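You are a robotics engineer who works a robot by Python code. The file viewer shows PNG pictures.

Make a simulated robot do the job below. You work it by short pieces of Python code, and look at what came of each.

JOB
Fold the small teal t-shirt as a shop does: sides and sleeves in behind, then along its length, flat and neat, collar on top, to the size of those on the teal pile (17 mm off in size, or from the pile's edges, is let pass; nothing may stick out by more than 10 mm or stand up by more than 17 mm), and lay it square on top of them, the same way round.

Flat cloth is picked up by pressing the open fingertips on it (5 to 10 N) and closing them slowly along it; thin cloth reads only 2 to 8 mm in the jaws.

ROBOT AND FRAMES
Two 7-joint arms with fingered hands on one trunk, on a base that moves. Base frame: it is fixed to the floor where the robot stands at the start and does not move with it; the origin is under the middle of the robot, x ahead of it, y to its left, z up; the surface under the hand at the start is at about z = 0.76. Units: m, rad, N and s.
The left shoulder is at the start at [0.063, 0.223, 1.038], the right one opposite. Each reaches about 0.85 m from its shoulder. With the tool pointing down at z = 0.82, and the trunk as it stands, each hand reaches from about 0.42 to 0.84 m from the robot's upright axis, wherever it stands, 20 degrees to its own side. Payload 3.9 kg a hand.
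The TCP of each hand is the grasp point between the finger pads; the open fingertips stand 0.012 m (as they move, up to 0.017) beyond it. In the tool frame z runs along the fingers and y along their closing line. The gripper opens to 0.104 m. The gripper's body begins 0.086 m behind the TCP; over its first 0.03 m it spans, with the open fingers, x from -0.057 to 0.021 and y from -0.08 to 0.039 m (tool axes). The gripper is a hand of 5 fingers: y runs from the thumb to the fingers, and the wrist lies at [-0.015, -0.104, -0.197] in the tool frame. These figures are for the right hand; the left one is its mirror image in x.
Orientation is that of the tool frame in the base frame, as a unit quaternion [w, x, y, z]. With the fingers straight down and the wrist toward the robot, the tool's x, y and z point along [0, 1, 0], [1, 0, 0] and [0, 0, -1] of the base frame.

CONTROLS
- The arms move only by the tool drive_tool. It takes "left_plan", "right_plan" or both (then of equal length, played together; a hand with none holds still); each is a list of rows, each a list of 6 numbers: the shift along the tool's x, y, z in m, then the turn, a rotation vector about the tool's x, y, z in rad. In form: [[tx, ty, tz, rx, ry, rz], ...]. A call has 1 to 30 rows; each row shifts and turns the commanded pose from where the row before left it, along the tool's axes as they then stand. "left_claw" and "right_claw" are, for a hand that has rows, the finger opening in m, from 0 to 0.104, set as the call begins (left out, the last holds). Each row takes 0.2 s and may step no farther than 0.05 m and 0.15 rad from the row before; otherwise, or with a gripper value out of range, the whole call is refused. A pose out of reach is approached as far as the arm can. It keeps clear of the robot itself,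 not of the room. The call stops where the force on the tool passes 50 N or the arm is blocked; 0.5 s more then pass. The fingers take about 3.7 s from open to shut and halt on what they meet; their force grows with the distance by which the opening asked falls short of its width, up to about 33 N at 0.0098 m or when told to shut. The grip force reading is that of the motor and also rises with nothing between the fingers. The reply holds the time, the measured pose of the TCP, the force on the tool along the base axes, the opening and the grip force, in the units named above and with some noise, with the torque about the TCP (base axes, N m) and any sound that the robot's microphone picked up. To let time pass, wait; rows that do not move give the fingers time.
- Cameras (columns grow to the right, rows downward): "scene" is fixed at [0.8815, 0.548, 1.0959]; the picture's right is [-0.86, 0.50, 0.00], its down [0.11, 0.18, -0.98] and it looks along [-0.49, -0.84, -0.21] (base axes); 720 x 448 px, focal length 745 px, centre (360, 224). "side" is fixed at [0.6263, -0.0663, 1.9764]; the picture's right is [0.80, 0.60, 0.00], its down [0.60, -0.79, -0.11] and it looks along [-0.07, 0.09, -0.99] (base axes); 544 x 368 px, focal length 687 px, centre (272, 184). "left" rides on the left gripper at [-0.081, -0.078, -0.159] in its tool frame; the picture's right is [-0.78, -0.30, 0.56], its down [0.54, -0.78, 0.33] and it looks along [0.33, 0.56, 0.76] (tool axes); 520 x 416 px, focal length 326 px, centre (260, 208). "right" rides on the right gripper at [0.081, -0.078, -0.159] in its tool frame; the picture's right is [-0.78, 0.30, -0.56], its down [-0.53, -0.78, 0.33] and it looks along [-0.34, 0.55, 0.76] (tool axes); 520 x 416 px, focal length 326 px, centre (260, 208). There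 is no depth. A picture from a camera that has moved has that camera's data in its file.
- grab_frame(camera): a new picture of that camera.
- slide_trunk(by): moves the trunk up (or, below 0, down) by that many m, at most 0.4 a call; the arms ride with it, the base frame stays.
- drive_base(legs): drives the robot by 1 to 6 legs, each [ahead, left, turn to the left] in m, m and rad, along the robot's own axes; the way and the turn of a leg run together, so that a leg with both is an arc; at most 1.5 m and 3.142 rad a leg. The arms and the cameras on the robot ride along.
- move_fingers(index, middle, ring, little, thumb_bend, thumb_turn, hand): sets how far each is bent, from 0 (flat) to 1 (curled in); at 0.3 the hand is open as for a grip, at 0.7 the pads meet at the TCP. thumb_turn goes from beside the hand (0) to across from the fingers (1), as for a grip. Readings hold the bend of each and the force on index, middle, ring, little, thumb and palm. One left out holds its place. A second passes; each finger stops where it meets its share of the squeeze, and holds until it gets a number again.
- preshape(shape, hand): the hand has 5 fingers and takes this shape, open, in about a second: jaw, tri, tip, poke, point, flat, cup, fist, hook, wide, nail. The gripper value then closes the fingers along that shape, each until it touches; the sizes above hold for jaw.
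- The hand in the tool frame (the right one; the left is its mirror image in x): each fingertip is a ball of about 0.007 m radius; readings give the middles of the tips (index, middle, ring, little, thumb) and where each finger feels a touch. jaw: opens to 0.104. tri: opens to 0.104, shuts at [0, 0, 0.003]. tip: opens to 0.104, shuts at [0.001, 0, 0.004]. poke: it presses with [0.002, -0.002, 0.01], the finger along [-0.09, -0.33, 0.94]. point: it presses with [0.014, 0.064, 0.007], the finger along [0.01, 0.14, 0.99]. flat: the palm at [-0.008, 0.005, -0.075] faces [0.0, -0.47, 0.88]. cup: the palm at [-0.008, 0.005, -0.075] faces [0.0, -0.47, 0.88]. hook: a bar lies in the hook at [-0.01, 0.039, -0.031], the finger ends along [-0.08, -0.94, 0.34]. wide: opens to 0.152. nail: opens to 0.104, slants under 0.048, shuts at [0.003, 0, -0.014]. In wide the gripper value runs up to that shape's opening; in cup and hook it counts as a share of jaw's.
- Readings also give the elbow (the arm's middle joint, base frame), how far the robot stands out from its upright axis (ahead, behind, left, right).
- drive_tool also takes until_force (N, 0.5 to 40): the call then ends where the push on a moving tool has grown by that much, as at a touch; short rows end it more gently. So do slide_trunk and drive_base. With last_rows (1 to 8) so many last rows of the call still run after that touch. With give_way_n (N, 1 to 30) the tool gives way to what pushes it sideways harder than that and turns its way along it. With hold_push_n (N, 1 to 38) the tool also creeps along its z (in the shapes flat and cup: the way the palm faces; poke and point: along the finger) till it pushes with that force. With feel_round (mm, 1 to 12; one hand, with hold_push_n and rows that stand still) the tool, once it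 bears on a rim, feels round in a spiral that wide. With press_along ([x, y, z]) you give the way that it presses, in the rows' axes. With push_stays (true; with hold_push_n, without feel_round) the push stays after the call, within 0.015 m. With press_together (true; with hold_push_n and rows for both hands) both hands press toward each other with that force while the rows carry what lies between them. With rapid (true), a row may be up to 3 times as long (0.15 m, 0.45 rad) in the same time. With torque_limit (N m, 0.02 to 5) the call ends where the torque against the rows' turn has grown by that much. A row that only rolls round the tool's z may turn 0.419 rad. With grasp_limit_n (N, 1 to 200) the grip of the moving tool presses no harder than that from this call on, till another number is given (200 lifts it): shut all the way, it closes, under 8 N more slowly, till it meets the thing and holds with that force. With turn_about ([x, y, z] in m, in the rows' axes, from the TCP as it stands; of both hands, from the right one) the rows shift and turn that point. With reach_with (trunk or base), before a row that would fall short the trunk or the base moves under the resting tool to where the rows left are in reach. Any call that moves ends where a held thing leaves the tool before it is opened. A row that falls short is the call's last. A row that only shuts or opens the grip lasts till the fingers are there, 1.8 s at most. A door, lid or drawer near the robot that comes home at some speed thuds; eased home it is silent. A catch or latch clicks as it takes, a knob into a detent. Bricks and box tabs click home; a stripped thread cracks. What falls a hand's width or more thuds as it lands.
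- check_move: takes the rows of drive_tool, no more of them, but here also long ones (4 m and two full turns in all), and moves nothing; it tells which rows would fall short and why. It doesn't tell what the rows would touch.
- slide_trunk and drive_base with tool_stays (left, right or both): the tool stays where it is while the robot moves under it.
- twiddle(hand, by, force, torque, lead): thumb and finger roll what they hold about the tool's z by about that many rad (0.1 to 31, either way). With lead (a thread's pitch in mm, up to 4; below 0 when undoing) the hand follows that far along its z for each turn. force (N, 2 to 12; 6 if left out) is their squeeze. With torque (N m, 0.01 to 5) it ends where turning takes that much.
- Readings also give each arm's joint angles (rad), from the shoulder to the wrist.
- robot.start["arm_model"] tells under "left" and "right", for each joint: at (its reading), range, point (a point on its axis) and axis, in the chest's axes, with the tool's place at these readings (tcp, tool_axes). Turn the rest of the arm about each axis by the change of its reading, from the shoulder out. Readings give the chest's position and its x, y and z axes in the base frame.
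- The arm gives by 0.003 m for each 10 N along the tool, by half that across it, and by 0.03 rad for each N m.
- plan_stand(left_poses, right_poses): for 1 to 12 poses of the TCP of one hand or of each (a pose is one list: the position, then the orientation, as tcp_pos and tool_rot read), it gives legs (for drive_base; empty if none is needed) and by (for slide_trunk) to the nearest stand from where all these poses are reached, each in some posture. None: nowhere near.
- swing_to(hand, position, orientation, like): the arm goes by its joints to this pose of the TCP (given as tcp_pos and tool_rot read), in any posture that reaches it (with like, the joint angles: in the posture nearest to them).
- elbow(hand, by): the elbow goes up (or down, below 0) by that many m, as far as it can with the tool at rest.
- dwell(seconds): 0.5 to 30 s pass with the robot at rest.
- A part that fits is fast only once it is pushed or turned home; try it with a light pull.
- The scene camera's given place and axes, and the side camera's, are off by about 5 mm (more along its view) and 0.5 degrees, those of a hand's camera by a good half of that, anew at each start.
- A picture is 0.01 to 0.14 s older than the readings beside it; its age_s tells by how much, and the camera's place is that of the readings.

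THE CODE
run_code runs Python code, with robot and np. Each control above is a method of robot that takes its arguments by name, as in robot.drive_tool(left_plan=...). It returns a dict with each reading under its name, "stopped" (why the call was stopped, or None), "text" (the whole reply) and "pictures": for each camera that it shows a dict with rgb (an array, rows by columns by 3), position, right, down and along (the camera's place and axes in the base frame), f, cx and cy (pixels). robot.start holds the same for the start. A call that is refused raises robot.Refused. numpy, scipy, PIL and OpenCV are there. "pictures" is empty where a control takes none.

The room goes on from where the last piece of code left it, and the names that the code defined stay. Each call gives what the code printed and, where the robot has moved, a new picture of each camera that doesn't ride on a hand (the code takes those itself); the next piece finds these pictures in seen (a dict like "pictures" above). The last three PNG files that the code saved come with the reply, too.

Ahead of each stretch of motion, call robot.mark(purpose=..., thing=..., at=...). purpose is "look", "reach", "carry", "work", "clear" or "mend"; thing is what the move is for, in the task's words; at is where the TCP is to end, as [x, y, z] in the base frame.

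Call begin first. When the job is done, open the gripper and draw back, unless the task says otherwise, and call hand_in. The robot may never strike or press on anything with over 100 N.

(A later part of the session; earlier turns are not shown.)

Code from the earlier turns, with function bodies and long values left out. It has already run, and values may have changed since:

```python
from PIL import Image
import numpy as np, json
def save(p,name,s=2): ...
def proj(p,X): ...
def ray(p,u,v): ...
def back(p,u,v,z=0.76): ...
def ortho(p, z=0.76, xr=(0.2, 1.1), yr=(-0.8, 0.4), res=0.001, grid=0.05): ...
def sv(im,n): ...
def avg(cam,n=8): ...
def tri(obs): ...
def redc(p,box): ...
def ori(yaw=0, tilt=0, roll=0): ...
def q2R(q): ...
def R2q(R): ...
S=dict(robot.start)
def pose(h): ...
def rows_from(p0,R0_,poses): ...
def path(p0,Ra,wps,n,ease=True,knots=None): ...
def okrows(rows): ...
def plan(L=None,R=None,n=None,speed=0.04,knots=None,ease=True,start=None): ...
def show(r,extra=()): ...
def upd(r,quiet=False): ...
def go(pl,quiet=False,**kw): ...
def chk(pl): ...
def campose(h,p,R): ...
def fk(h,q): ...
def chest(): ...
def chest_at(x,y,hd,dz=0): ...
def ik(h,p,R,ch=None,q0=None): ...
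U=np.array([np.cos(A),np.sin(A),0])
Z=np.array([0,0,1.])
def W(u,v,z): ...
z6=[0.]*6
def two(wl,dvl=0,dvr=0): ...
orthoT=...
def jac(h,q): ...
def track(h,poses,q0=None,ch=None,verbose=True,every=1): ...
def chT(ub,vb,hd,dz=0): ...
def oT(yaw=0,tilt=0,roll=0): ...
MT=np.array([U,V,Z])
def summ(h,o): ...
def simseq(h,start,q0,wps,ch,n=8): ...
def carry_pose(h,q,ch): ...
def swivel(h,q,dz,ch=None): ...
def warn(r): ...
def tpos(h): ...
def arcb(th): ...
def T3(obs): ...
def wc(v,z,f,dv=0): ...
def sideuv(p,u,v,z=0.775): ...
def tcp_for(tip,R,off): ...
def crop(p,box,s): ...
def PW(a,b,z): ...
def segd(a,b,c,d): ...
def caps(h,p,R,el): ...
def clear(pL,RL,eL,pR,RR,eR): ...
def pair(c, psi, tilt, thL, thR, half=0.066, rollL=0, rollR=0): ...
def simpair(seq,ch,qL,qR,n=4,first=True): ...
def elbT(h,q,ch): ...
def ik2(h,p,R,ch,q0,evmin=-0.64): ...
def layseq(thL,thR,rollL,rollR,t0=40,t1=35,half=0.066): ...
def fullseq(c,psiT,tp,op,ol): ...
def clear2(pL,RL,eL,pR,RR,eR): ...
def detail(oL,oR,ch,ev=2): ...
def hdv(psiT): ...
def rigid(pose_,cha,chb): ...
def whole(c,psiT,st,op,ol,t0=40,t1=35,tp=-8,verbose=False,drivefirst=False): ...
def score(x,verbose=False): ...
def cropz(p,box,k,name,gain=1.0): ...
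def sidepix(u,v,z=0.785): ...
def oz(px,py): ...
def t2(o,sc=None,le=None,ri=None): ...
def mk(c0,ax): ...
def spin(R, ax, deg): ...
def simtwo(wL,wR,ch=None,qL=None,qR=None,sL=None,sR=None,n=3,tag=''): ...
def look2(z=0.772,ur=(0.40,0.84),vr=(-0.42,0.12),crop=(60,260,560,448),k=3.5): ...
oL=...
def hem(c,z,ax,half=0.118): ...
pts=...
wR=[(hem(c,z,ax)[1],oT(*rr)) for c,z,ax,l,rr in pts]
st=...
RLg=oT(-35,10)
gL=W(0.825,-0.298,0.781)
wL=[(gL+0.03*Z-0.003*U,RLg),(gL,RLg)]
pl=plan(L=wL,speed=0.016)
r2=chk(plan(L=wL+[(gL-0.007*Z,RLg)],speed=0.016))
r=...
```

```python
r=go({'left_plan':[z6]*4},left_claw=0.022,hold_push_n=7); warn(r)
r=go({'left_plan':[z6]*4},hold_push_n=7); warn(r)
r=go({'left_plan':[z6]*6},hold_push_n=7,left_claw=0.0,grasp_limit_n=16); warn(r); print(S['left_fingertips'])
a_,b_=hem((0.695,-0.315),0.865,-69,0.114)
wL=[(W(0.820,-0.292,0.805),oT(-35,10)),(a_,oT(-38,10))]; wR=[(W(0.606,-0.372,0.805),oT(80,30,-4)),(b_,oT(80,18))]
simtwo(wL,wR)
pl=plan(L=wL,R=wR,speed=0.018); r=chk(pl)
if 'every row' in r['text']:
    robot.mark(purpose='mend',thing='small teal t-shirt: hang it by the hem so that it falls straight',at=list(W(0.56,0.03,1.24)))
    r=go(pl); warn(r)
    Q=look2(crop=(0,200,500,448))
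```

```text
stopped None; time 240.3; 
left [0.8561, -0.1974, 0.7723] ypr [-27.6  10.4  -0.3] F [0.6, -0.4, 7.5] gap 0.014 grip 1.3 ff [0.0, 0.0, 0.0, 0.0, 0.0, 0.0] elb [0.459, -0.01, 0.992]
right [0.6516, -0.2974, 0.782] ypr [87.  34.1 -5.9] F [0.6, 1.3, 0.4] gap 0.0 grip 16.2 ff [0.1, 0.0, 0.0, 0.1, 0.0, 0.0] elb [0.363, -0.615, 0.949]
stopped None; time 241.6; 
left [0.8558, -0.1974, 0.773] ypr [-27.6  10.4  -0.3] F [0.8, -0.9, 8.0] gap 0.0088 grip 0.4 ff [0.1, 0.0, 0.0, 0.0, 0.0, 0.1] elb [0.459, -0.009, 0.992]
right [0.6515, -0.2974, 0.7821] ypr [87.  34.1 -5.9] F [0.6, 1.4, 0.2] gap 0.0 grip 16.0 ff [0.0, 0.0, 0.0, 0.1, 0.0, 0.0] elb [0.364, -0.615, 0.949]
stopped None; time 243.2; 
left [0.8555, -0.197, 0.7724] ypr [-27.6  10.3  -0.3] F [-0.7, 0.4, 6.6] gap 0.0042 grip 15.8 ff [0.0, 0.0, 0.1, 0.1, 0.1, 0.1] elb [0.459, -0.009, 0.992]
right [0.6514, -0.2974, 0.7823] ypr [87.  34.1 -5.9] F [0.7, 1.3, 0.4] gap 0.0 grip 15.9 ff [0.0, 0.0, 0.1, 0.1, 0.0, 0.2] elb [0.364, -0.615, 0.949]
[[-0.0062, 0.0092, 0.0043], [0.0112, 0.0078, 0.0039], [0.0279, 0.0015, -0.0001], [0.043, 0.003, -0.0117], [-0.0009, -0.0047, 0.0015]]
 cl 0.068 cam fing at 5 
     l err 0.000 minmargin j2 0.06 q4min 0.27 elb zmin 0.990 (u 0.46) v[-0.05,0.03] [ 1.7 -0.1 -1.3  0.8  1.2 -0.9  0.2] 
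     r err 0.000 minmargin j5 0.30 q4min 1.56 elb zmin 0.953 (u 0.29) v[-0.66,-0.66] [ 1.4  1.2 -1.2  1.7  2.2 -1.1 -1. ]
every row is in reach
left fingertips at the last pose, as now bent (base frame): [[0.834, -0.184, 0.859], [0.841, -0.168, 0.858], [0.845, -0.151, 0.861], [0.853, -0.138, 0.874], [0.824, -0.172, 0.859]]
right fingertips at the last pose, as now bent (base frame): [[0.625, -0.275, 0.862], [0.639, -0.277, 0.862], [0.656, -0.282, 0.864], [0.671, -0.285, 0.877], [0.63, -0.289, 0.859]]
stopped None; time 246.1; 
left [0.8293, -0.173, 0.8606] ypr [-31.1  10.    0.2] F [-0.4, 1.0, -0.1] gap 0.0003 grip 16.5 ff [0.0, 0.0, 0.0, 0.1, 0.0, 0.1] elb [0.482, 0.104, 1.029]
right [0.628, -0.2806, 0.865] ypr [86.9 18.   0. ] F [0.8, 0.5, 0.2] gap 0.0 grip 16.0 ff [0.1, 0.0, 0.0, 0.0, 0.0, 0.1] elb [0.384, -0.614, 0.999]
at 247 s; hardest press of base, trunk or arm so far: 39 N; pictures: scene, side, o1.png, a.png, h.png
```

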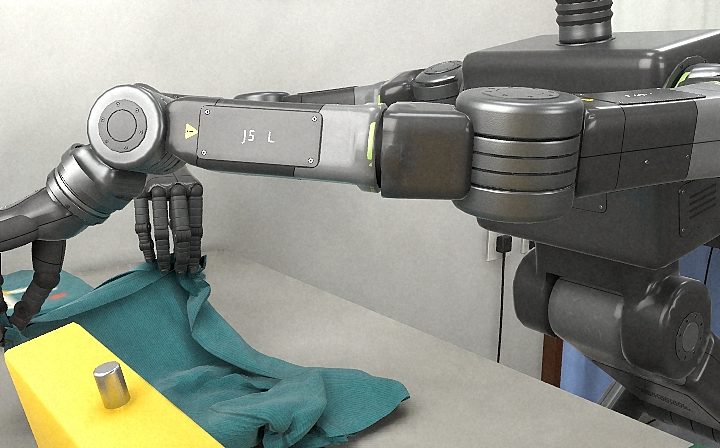

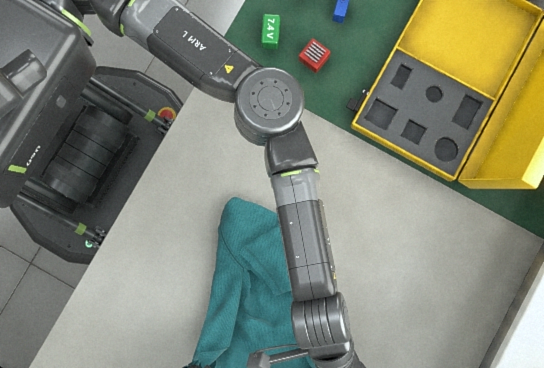

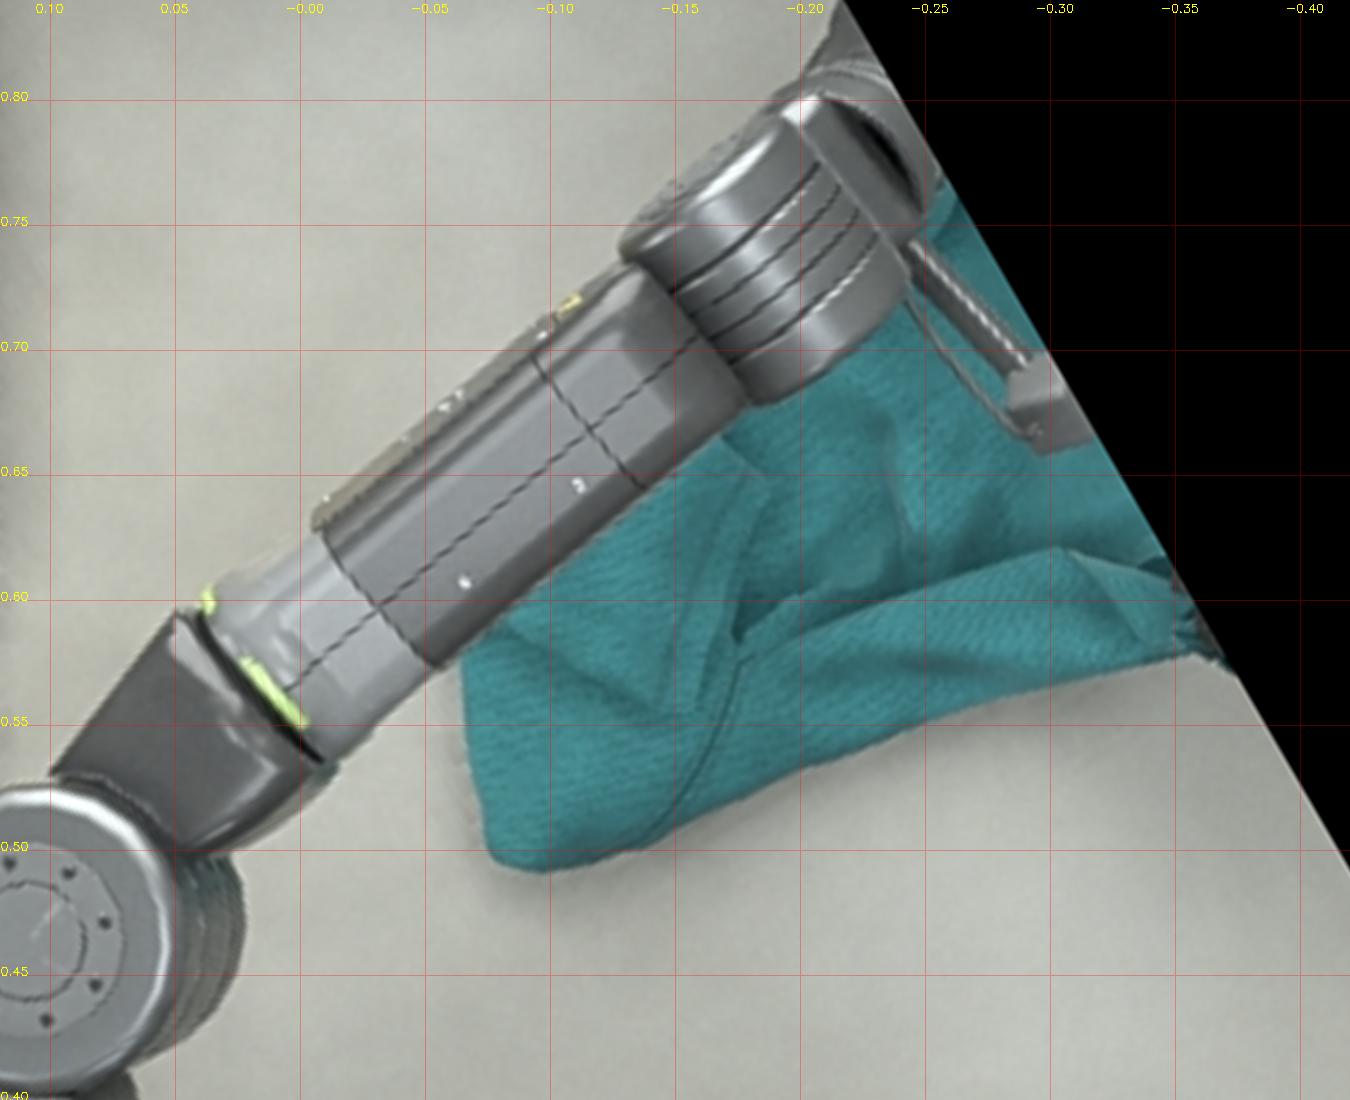

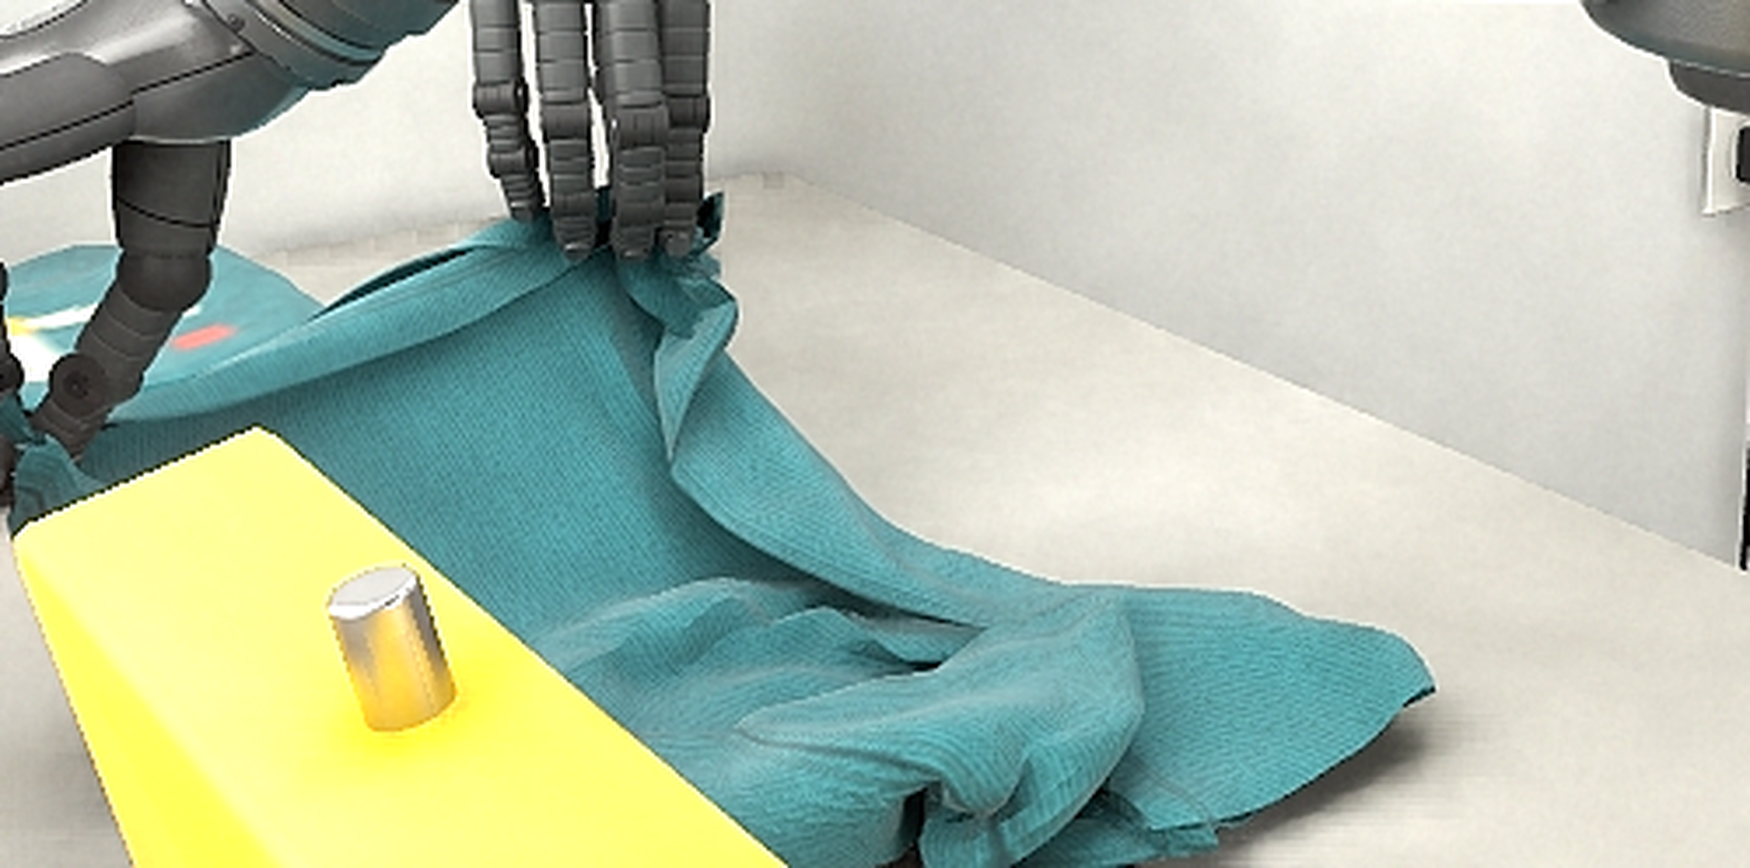

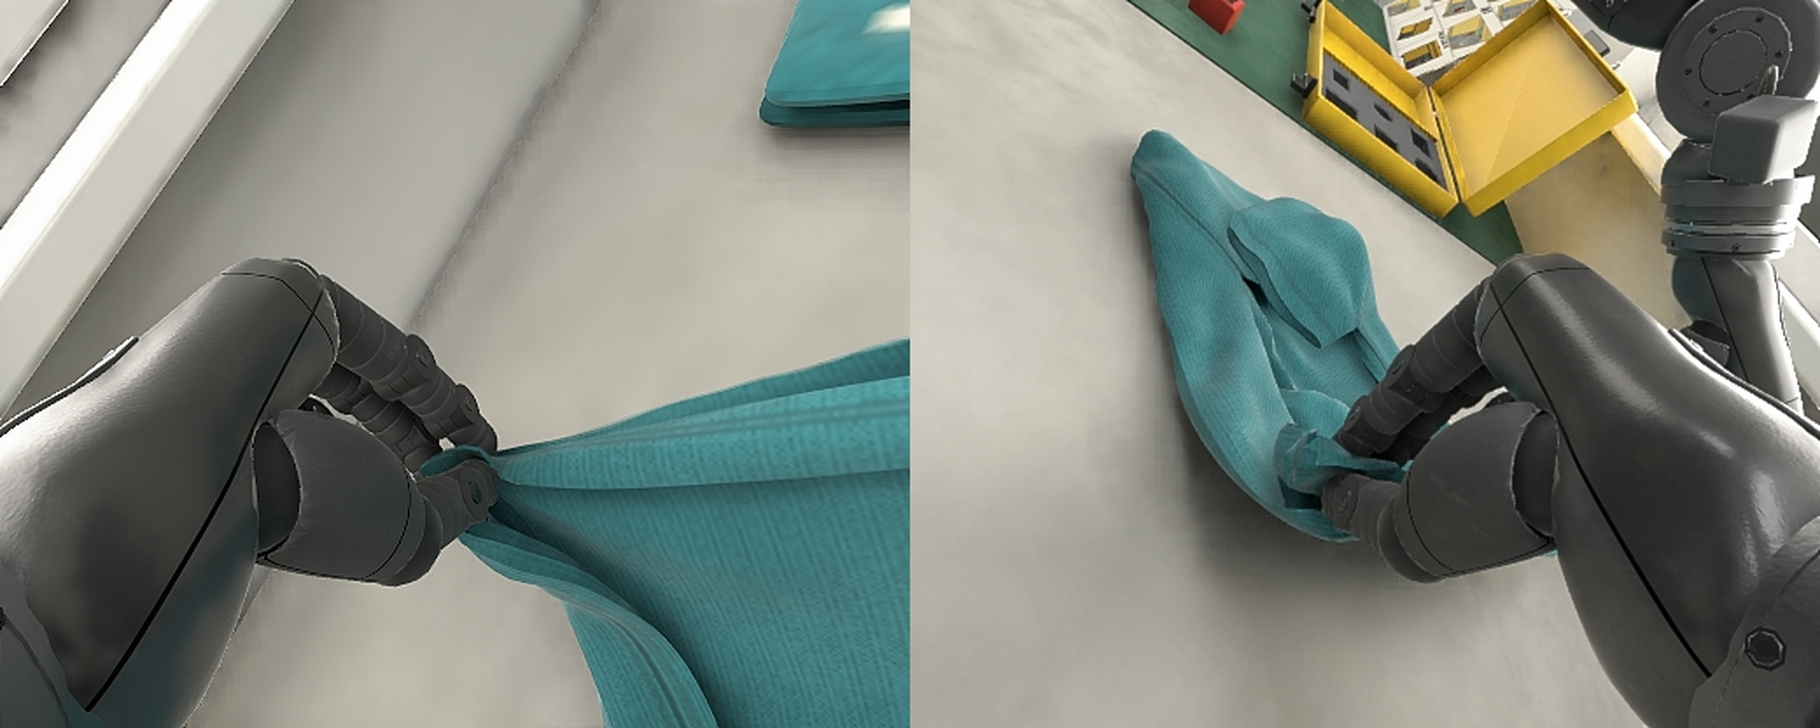

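```python
pts=[((0.635,-0.17),1.03,-73,(-48,12),(78,8)),((0.585,-0.04),1.18,-78,(-54,15),(72,-3)),((0.565,0.02),1.245,-80,(-55,18),(70,-6))]
wL=[(hem(c,z,ax,0.111)[0],oT(*l)) for c,z,ax,l,rr in pts]; wR=[(hem(c,z,ax,0.111)[1],oT(*rr)) for c,z,ax,l,rr in pts]
simtwo(wL,wR)
pl=plan(L=wL,R=wR,speed=0.03); print(len(pl['left_plan'])); r=chk(pl)
if 'every row' in r['text']:
    r=go(pl); warn(r)
    Q={c:avg(c,5) for c in ['scene','side','left','right']}
    cropz(Q['scene'],(150,0,650,448),2.8,'a.png',1.3)
    Image.fromarray(np.hstack([Q['left']['rgb'],Q['right']['rgb']])).resize((1820,728),Image.LANCZOS).save('h.png')
```

```text
cl 0.044 cam fing at 8 
     l err 0.000 minmargin j6 0.48 q4min 1.03 elb zmin 1.052 (u 0.49) v[0.10,0.26] [ 2.2  0.6 -1.1  1.   1.9 -1.5 -0.3] 
     r err 0.000 minmargin j2 0.33 q4min 1.01 elb zmin 1.019 (u 0.33) v[-0.65,-0.32] [ 2.6 -0.1 -1.2  1.   2.1 -1.6  0.2]
20
every row is in reach
left fingertips at the last pose, as now bent (base frame): [[0.667, 0.109, 1.243], [0.677, 0.125, 1.243], [0.685, 0.141, 1.245], [0.696, 0.151, 1.257], [0.661, 0.123, 1.242]]
right fingertips at the last pose, as now bent (base frame): [[0.449, 0.061, 1.24], [0.463, 0.056, 1.24], [0.479, 0.05, 1.243], [0.494, 0.05, 1.256], [0.451, 0.045, 1.242]]
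stopped None; time 253.0; 
left [0.6655, 0.1229, 1.2445] ypr [-47.9  17.9  -0.1] F [-0.2, 0.1, -0.5] gap 0.0 grip 16.4 ff [0.0, 0.1, 0.0, 0.0, 0.0, 0.1] elb [0.376, 0.304, 1.172]
right [0.452, 0.0586, 1.2436] ypr [76.9 -5.9  0. ] F [0.1, 0.3, 0.5] gap 0.0 grip 16.0 ff [0.1, 0.1, 0.0, 0.1, 0.0, 0.0] elb [0.415, -0.281, 1.286]
at 254 s; hardest press of base, trunk or arm so far: 39 N; pictures: scene, side, a.png, h.png
```

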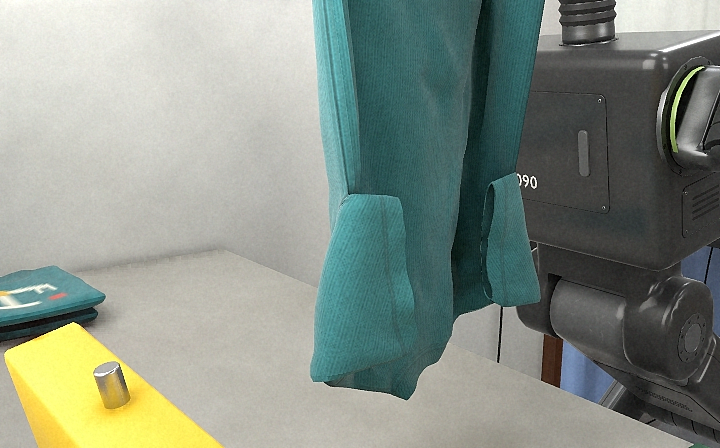

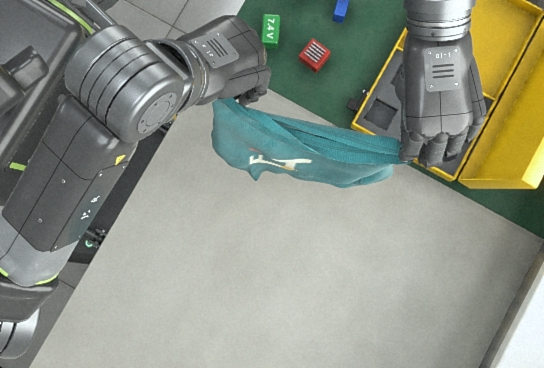

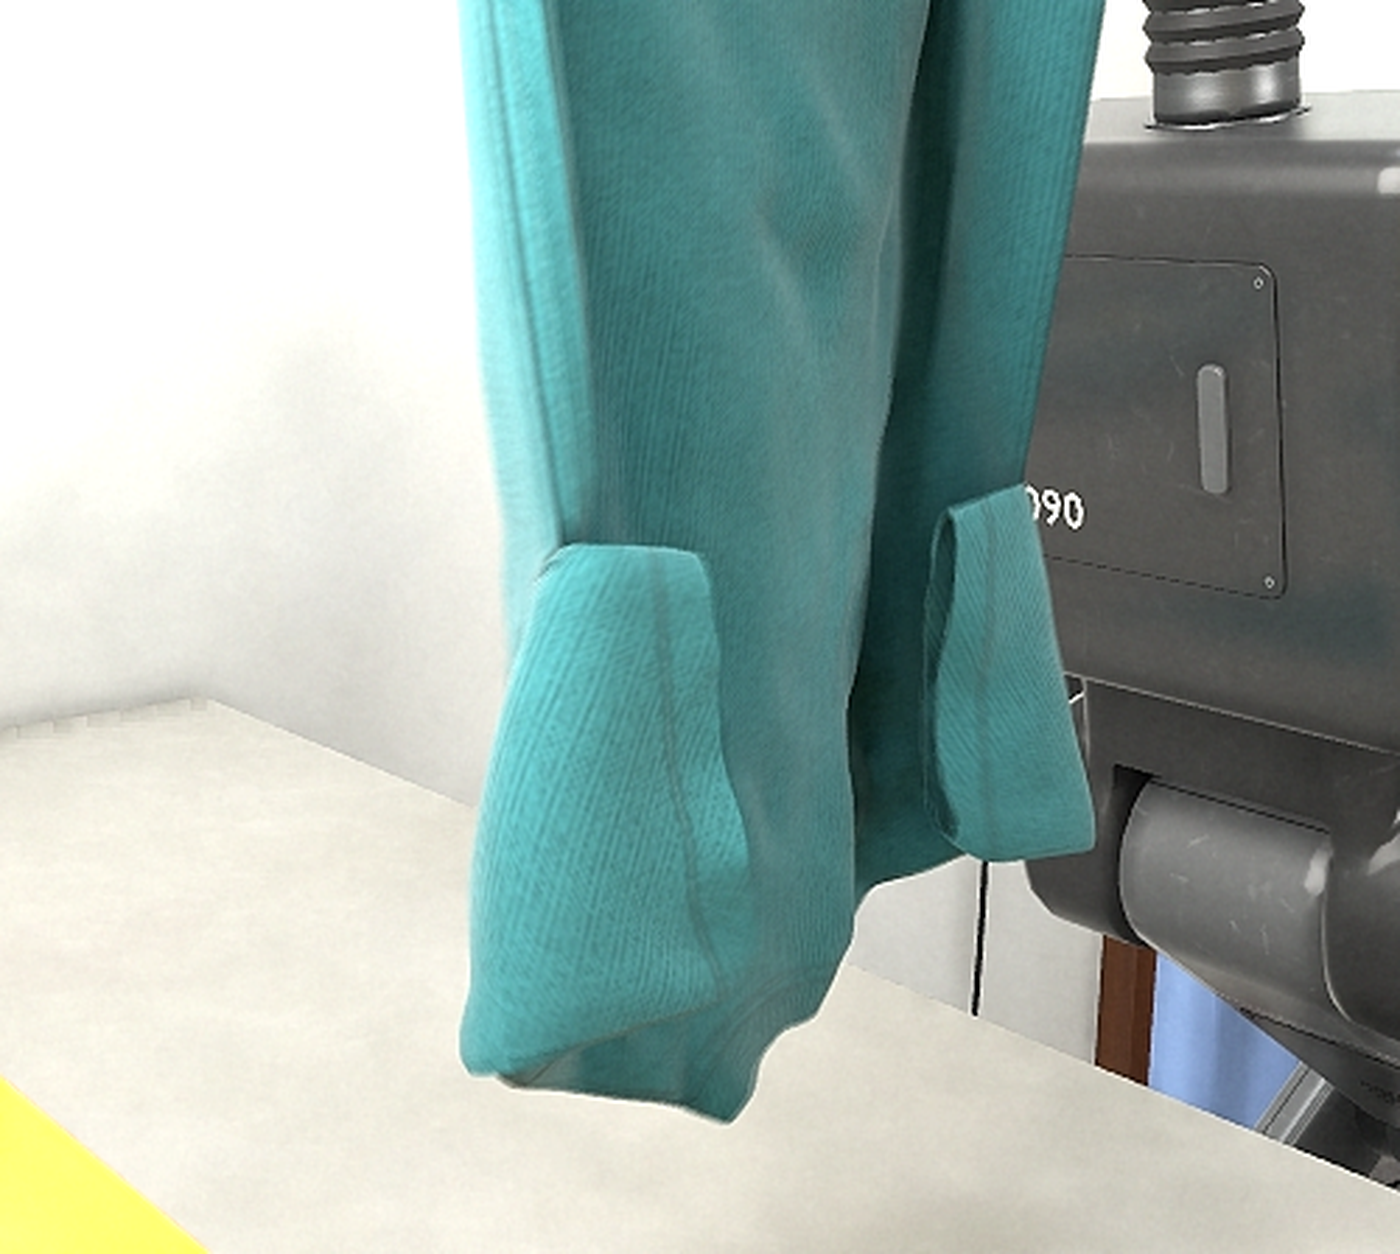

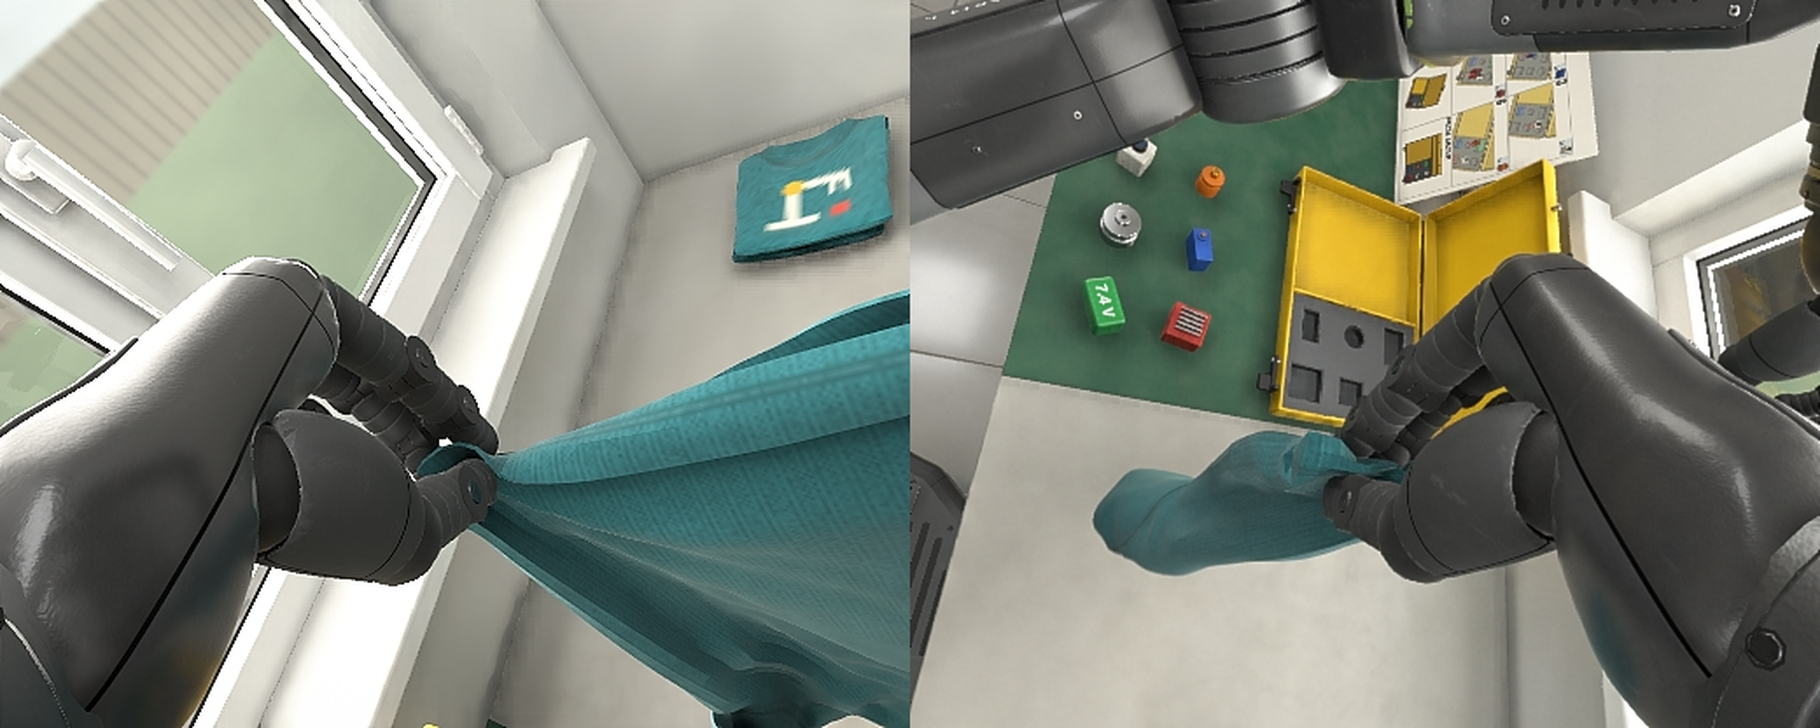

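```python
cropz(Q['side'],(190,80,430,210),6,'b.png',1.2)
for nm,s,sc in [('A-far tip',(255,178),(407,399)),('A-near tip',(255,178),(442,362)),('B-far tip',(340,186),(407,399)),('B-shoulder',(385,178),(313,380))]:
    X,e=tri([(Q['side'],*s),(Q['scene'],*sc)]); print(nm,np.round(MT@X,3),e)
for z in (0.80,0.82,0.84,0.86): print(z,np.round(MT@back(Q['scene'],407,399,z),3),np.round(MT@back(Q['scene'],442,362,z),3),np.round(MT@back(Q['scene'],313,380,z),3))
```

```text
A-far tip [ 0.521 -0.036  0.798] [array([1.5, 3.6]), array([ 7.4, -0.8])]
A-near tip [ 0.51  -0.028  0.832] [array([-2. , -6.1]), array([-12.1,   1.1])]
B-far tip [0.628 0.038 0.854] [array([ -5.4, -14.5]), array([-34.7,   1.7])]
B-shoulder [0.699 0.064 0.899] [array([-0.7, -1.4]), array([-3.9,  0.2])]
0.8 [ 0.53  -0.035  0.8  ] [ 0.446 -0.079  0.8  ] [ 0.575 -0.121  0.8  ]
0.82 [ 0.558 -0.003  0.82 ] [ 0.48  -0.044  0.82 ] [ 0.6   -0.083  0.82 ]
0.84 [0.586 0.029 0.84 ] [ 0.513 -0.009  0.84 ] [ 0.624 -0.046  0.84 ]
0.86 [0.614 0.06  0.86 ] [0.547 0.026 0.86 ] [ 0.649 -0.008  0.86 ]
at 254 s; hardest press of base, trunk or arm so far: 39 N; pictures: b.png
```

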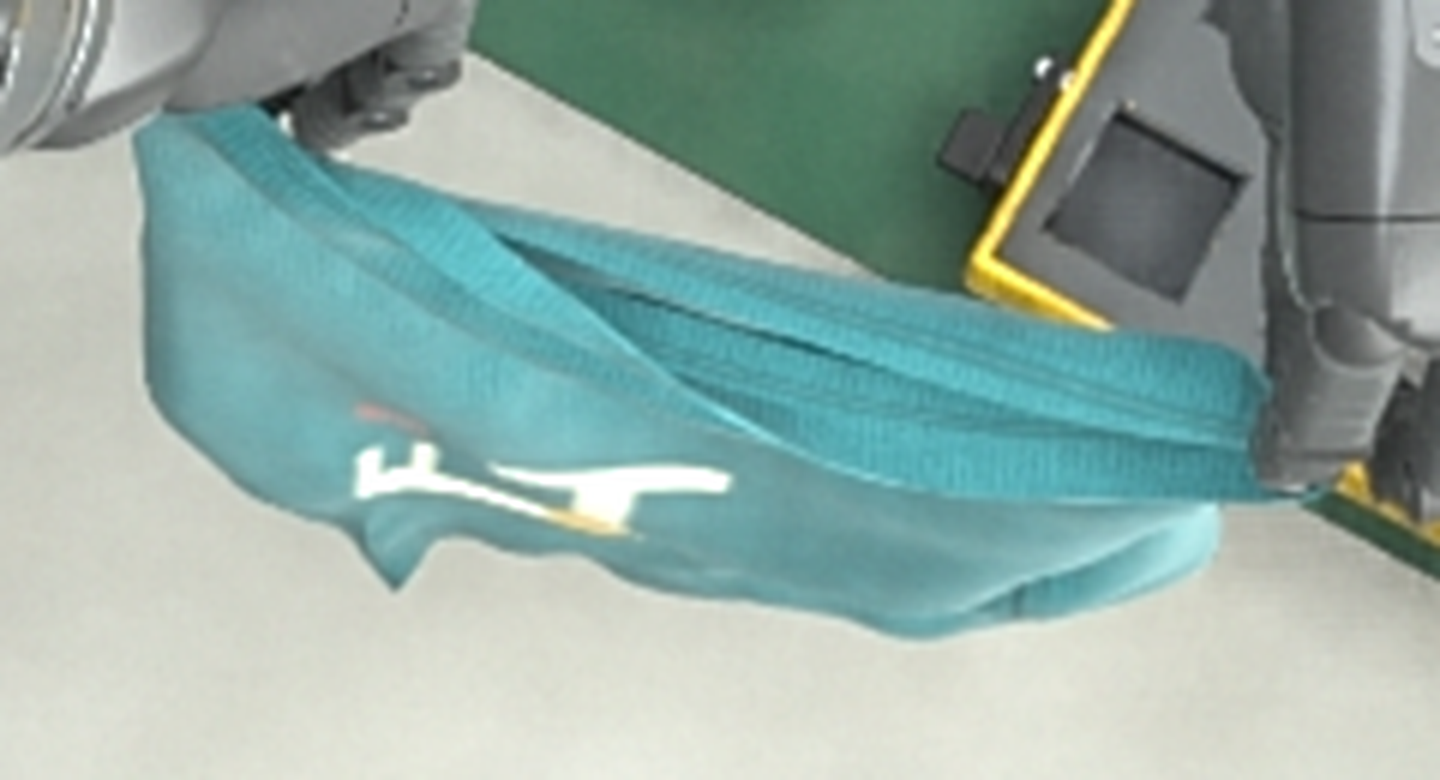

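```python
def hp(pts,half=0.111):
    return [(hem(c,z,ax,half)[0],oT(*l)) for c,z,ax,l,rr in pts],[(hem(c,z,ax,half)[1],oT(*rr)) for c,z,ax,l,rr in pts]
pts=[((0.570,0.055),1.205,-80,(-55,17),(70,-6)),((0.575,0.035),1.176,-80,(-55,16),(70,-5)),((0.588,-0.04),1.160,-80,(-53,14),(68,-2)),((0.600,-0.11),1.128,-80,(-51,12),(66,2)),((0.612,-0.175),1.07,-80,(-48,10),(64,7))]
wL,wR=hp(pts); st=simtwo(wL,wR)
pts2=[((0.632,-0.29),0.93,-80,(-42,6),(58,16)),((0.648,-0.375),0.792,-80,(-38,6),(52,24))]
wL2,wR2=hp(pts2); simtwo(wL2,wR2,**st)
pl=plan(L=wL,R=wR,speed=0.026); print(len(pl['left_plan'])); r=chk(pl)
if 'every row' in r['text']:
    robot.mark(purpose='mend',thing='small teal t-shirt: lay it out flat, face down',at=list(wL2[-1][0]))
    r=go(pl); warn(r)
    Q={c:avg(c,5) for c in ['scene','side','left','right']}
    cropz(Q['scene'],(150,150,650,448),3.2,'a.png',1.3)
    sv(orthoT(Q['side'],z=0.768,ur=(0.33,0.80),vr=(-0.25,0.14),res=0.0004),'o1.png')
    Image.fromarray(np.hstack([Q['left']['rgb'],Q['right']['rgb']])).resize((1820,728),Image.LANCZOS).save('h.png')
```

```text
cl 0.044 cam fing at 2 
     l err 0.000 minmargin j6 0.48 q4min 1.05 elb zmin 1.122 (u 0.47) v[0.17,0.29] [ 2.   0.3 -1.3  1.3  1.6 -1.2  0.1] 
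     r err 0.000 minmargin j2 0.31 q4min 1.04 elb zmin 1.152 (u 0.37) v[-0.59,-0.31] [ 2.2  0.8 -1.4  2.   2.  -1.1  0.2]
 cl 0.053 cam fing at 0 
     l err 0.000 minmargin j2 0.07 q4min 0.56 elb zmin 1.002 (u 0.47) v[-0.04,0.15] [ 1.6 -0.3 -1.6  0.6  1.2 -0.8  0.3] 
     r err 0.000 minmargin j4 0.25 q4min 2.10 elb zmin 1.030 (u 0.20) v[-0.69,-0.63] [ 1.5  1.5 -1.7  2.1  2.3 -0.3 -1.1]
16
every row is in reach
left fingertips at the last pose, as now bent (base frame): [[0.737, -0.08, 1.068], [0.745, -0.063, 1.068], [0.752, -0.047, 1.071], [0.762, -0.036, 1.083], [0.729, -0.067, 1.069]]
right fingertips at the last pose, as now bent (base frame): [[0.522, -0.129, 1.067], [0.534, -0.134, 1.067], [0.549, -0.143, 1.07], [0.564, -0.147, 1.083], [0.521, -0.145, 1.067]]
stopped None; time 259.7; 
left [0.7343, -0.0686, 1.0705] ypr [-41.1   9.9  -0.1] F [-0.4, 0.6, -0.1] gap 0.0 grip 15.8 ff [0.1, 0.1, 0.0, 0.0, 0.0, 0.1] elb [0.445, 0.23, 1.123]
right [0.5231, -0.1339, 1.0706] ypr [71.2  6.8 -0.2] F [0.5, 0.4, 0.4] gap 0.0 grip 15.3 ff [0.0, 0.0, 0.0, 0.0, 0.1, 0.1] elb [0.439, -0.541, 1.158]
at 260 s; hardest press of base, trunk or arm so far: 39 N; pictures: scene, side, a.png, o1.png, h.png
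```

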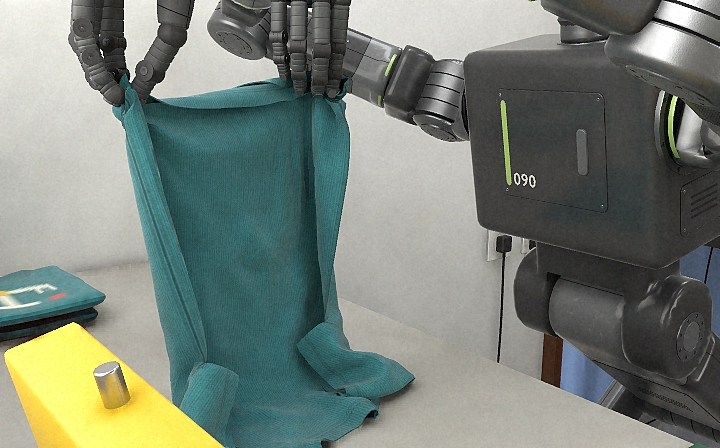

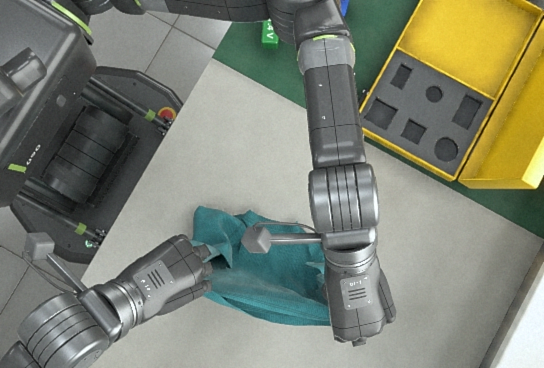

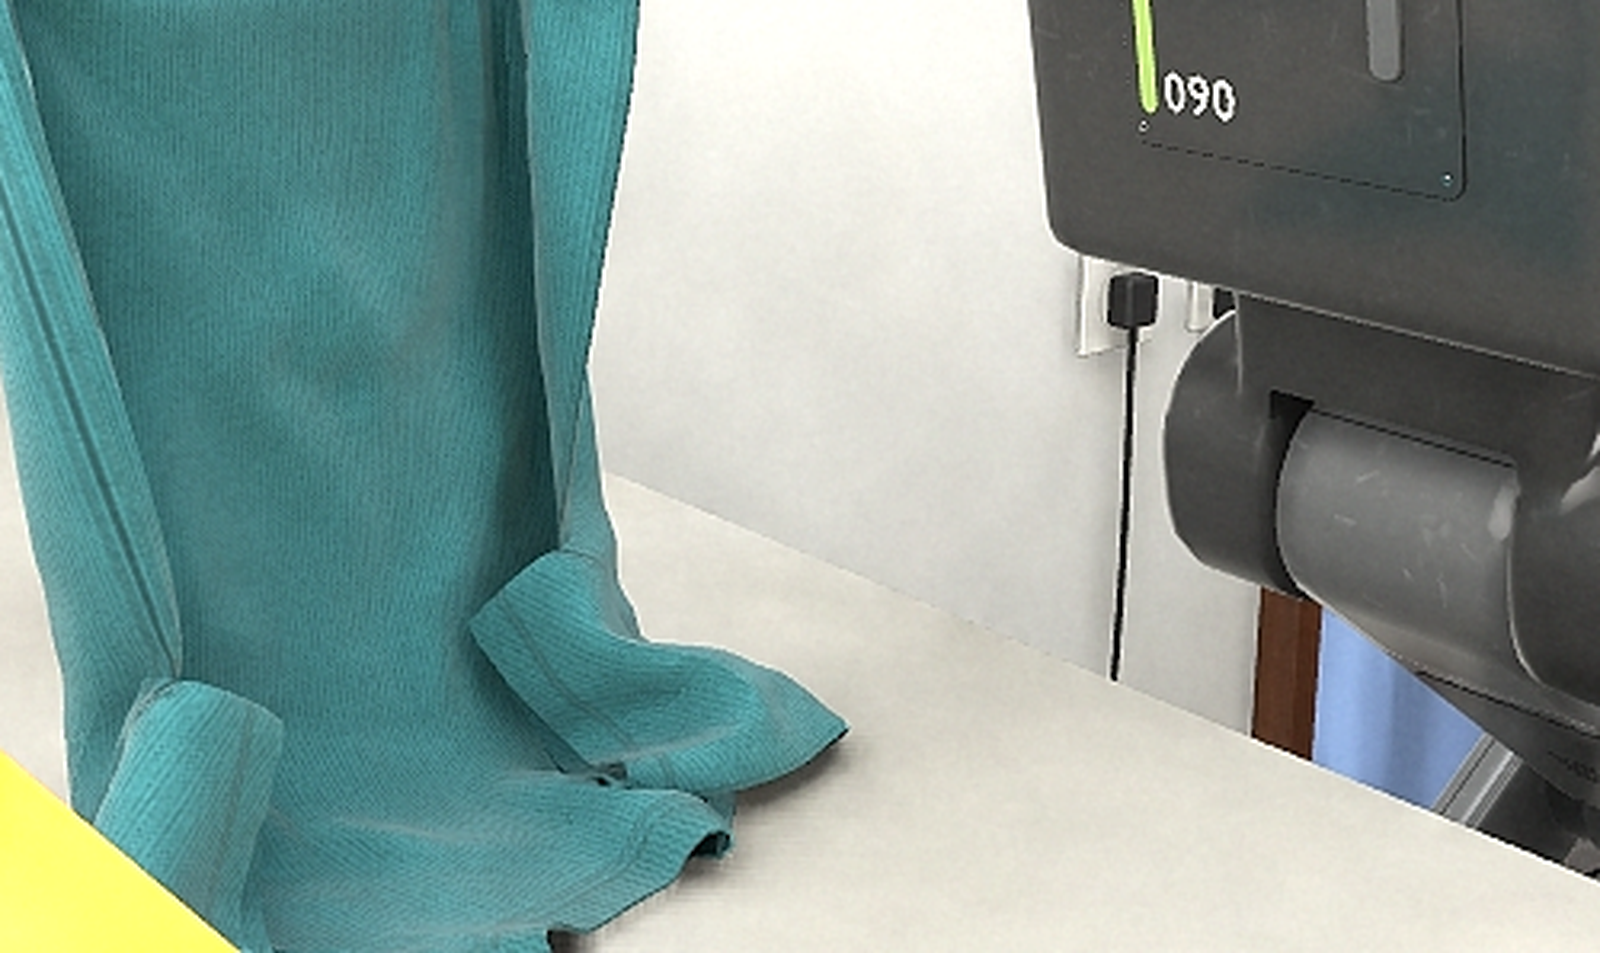

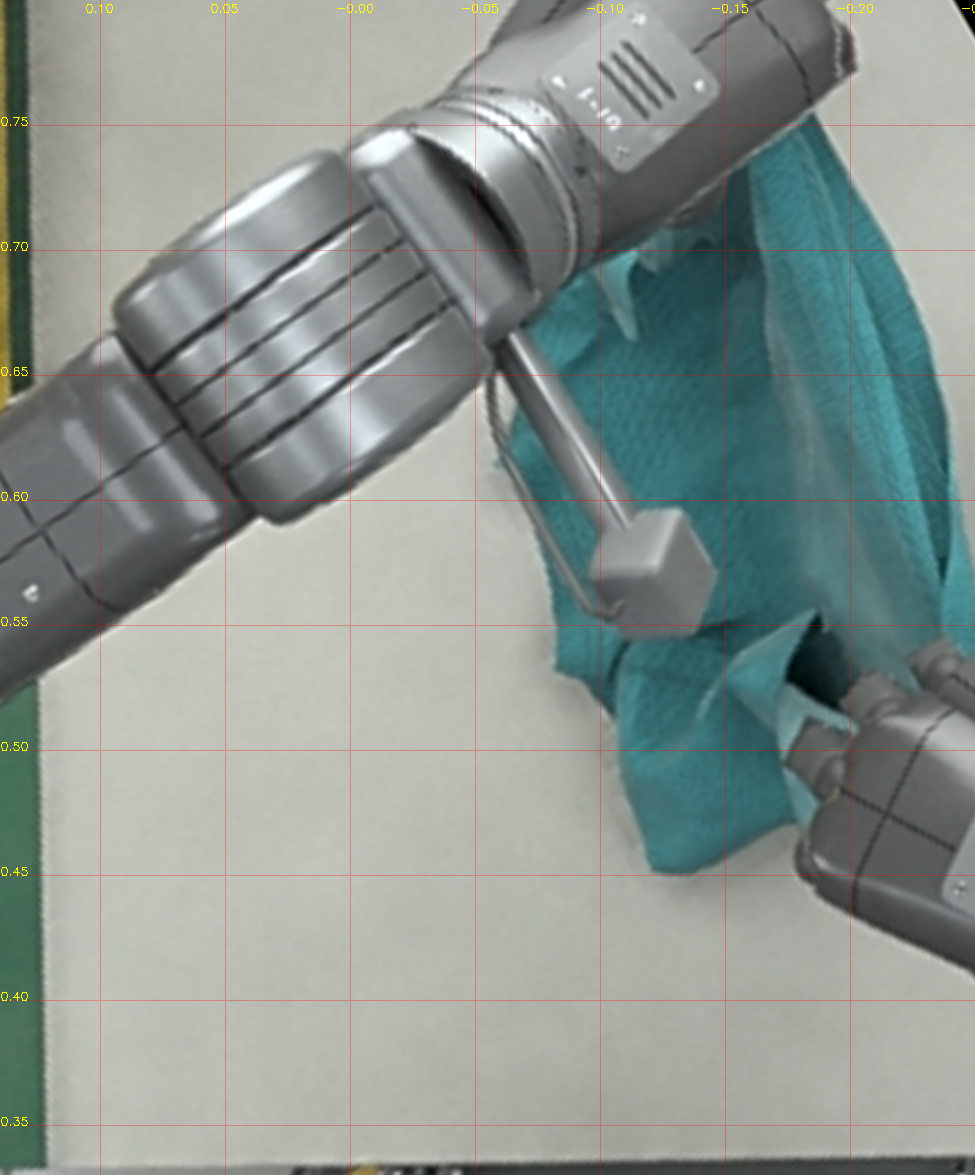

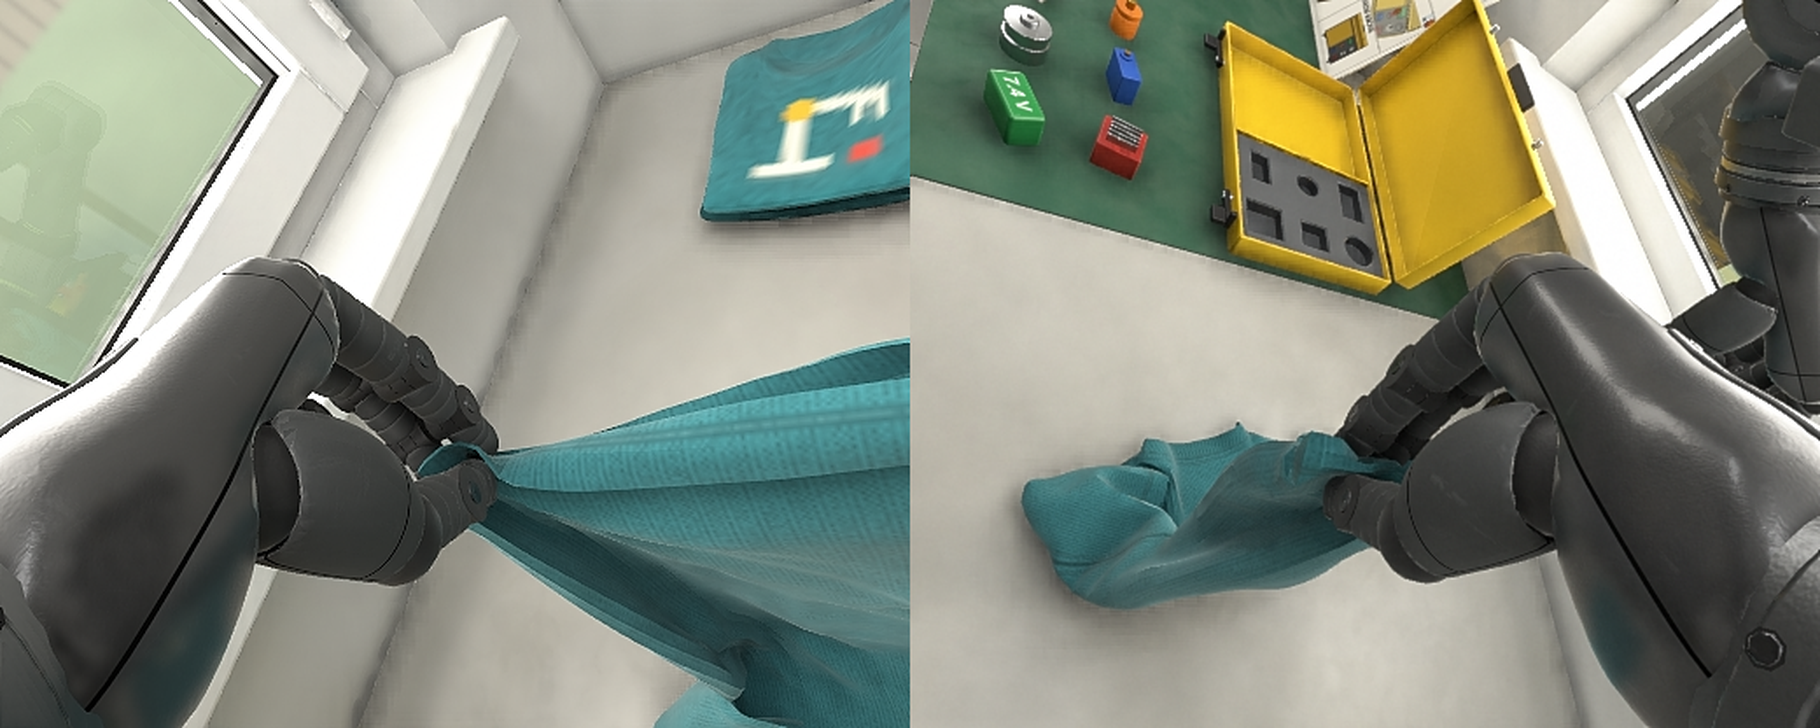

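```python
pts=[((0.598,-0.095),1.15,-80,(-51,12),(66,2)),((0.585,-0.02),1.20,-80,(-53,15),(68,-3)),((0.572,0.06),1.205,-80,(-55,17),(70,-6))]
wL,wR=hp(pts); pl=plan(L=wL,R=wR,speed=0.026); r=chk(pl)
if 'every row' in r['text']:
    r=go(pl); warn(r)
    Q={c:avg(c,3) for c in ['scene','side','right']}
    cropz(Q['scene'],(200,150,700,448),3.2,'a.png',1.3)
    cropz(Q['side'],(190,40,450,210),5,'b.png',1.2)
```

```text
every row is in reach
left fingertips at the last pose, as now bent (base frame): [[0.668, 0.15, 1.203], [0.677, 0.165, 1.203], [0.686, 0.181, 1.205], [0.697, 0.192, 1.217], [0.662, 0.164, 1.203]]
right fingertips at the last pose, as now bent (base frame): [[0.452, 0.101, 1.202], [0.466, 0.096, 1.202], [0.482, 0.09, 1.205], [0.497, 0.09, 1.218], [0.454, 0.086, 1.204]]
stopped None; time 264.0; 
left [0.6662, 0.1621, 1.2057] ypr [-48.   17.2   0.1] F [0.0, 0.1, -0.2] gap 0.0 grip 16.2 ff [0.0, 0.0, 0.1, 0.0, 0.1, 0.1] elb [0.367, 0.329, 1.144]
right [0.4542, 0.0961, 1.2068] ypr [76.8 -5.7  0. ] F [0.2, -0.2, 0.6] gap 0.0 grip 16.5 ff [0.1, 0.1, 0.0, 0.1, 0.0, 0.1] elb [0.412, -0.263, 1.284]
at 264 s; hardest press of base, trunk or arm so far: 39 N; pictures: scene, side, a.png, b.png
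```

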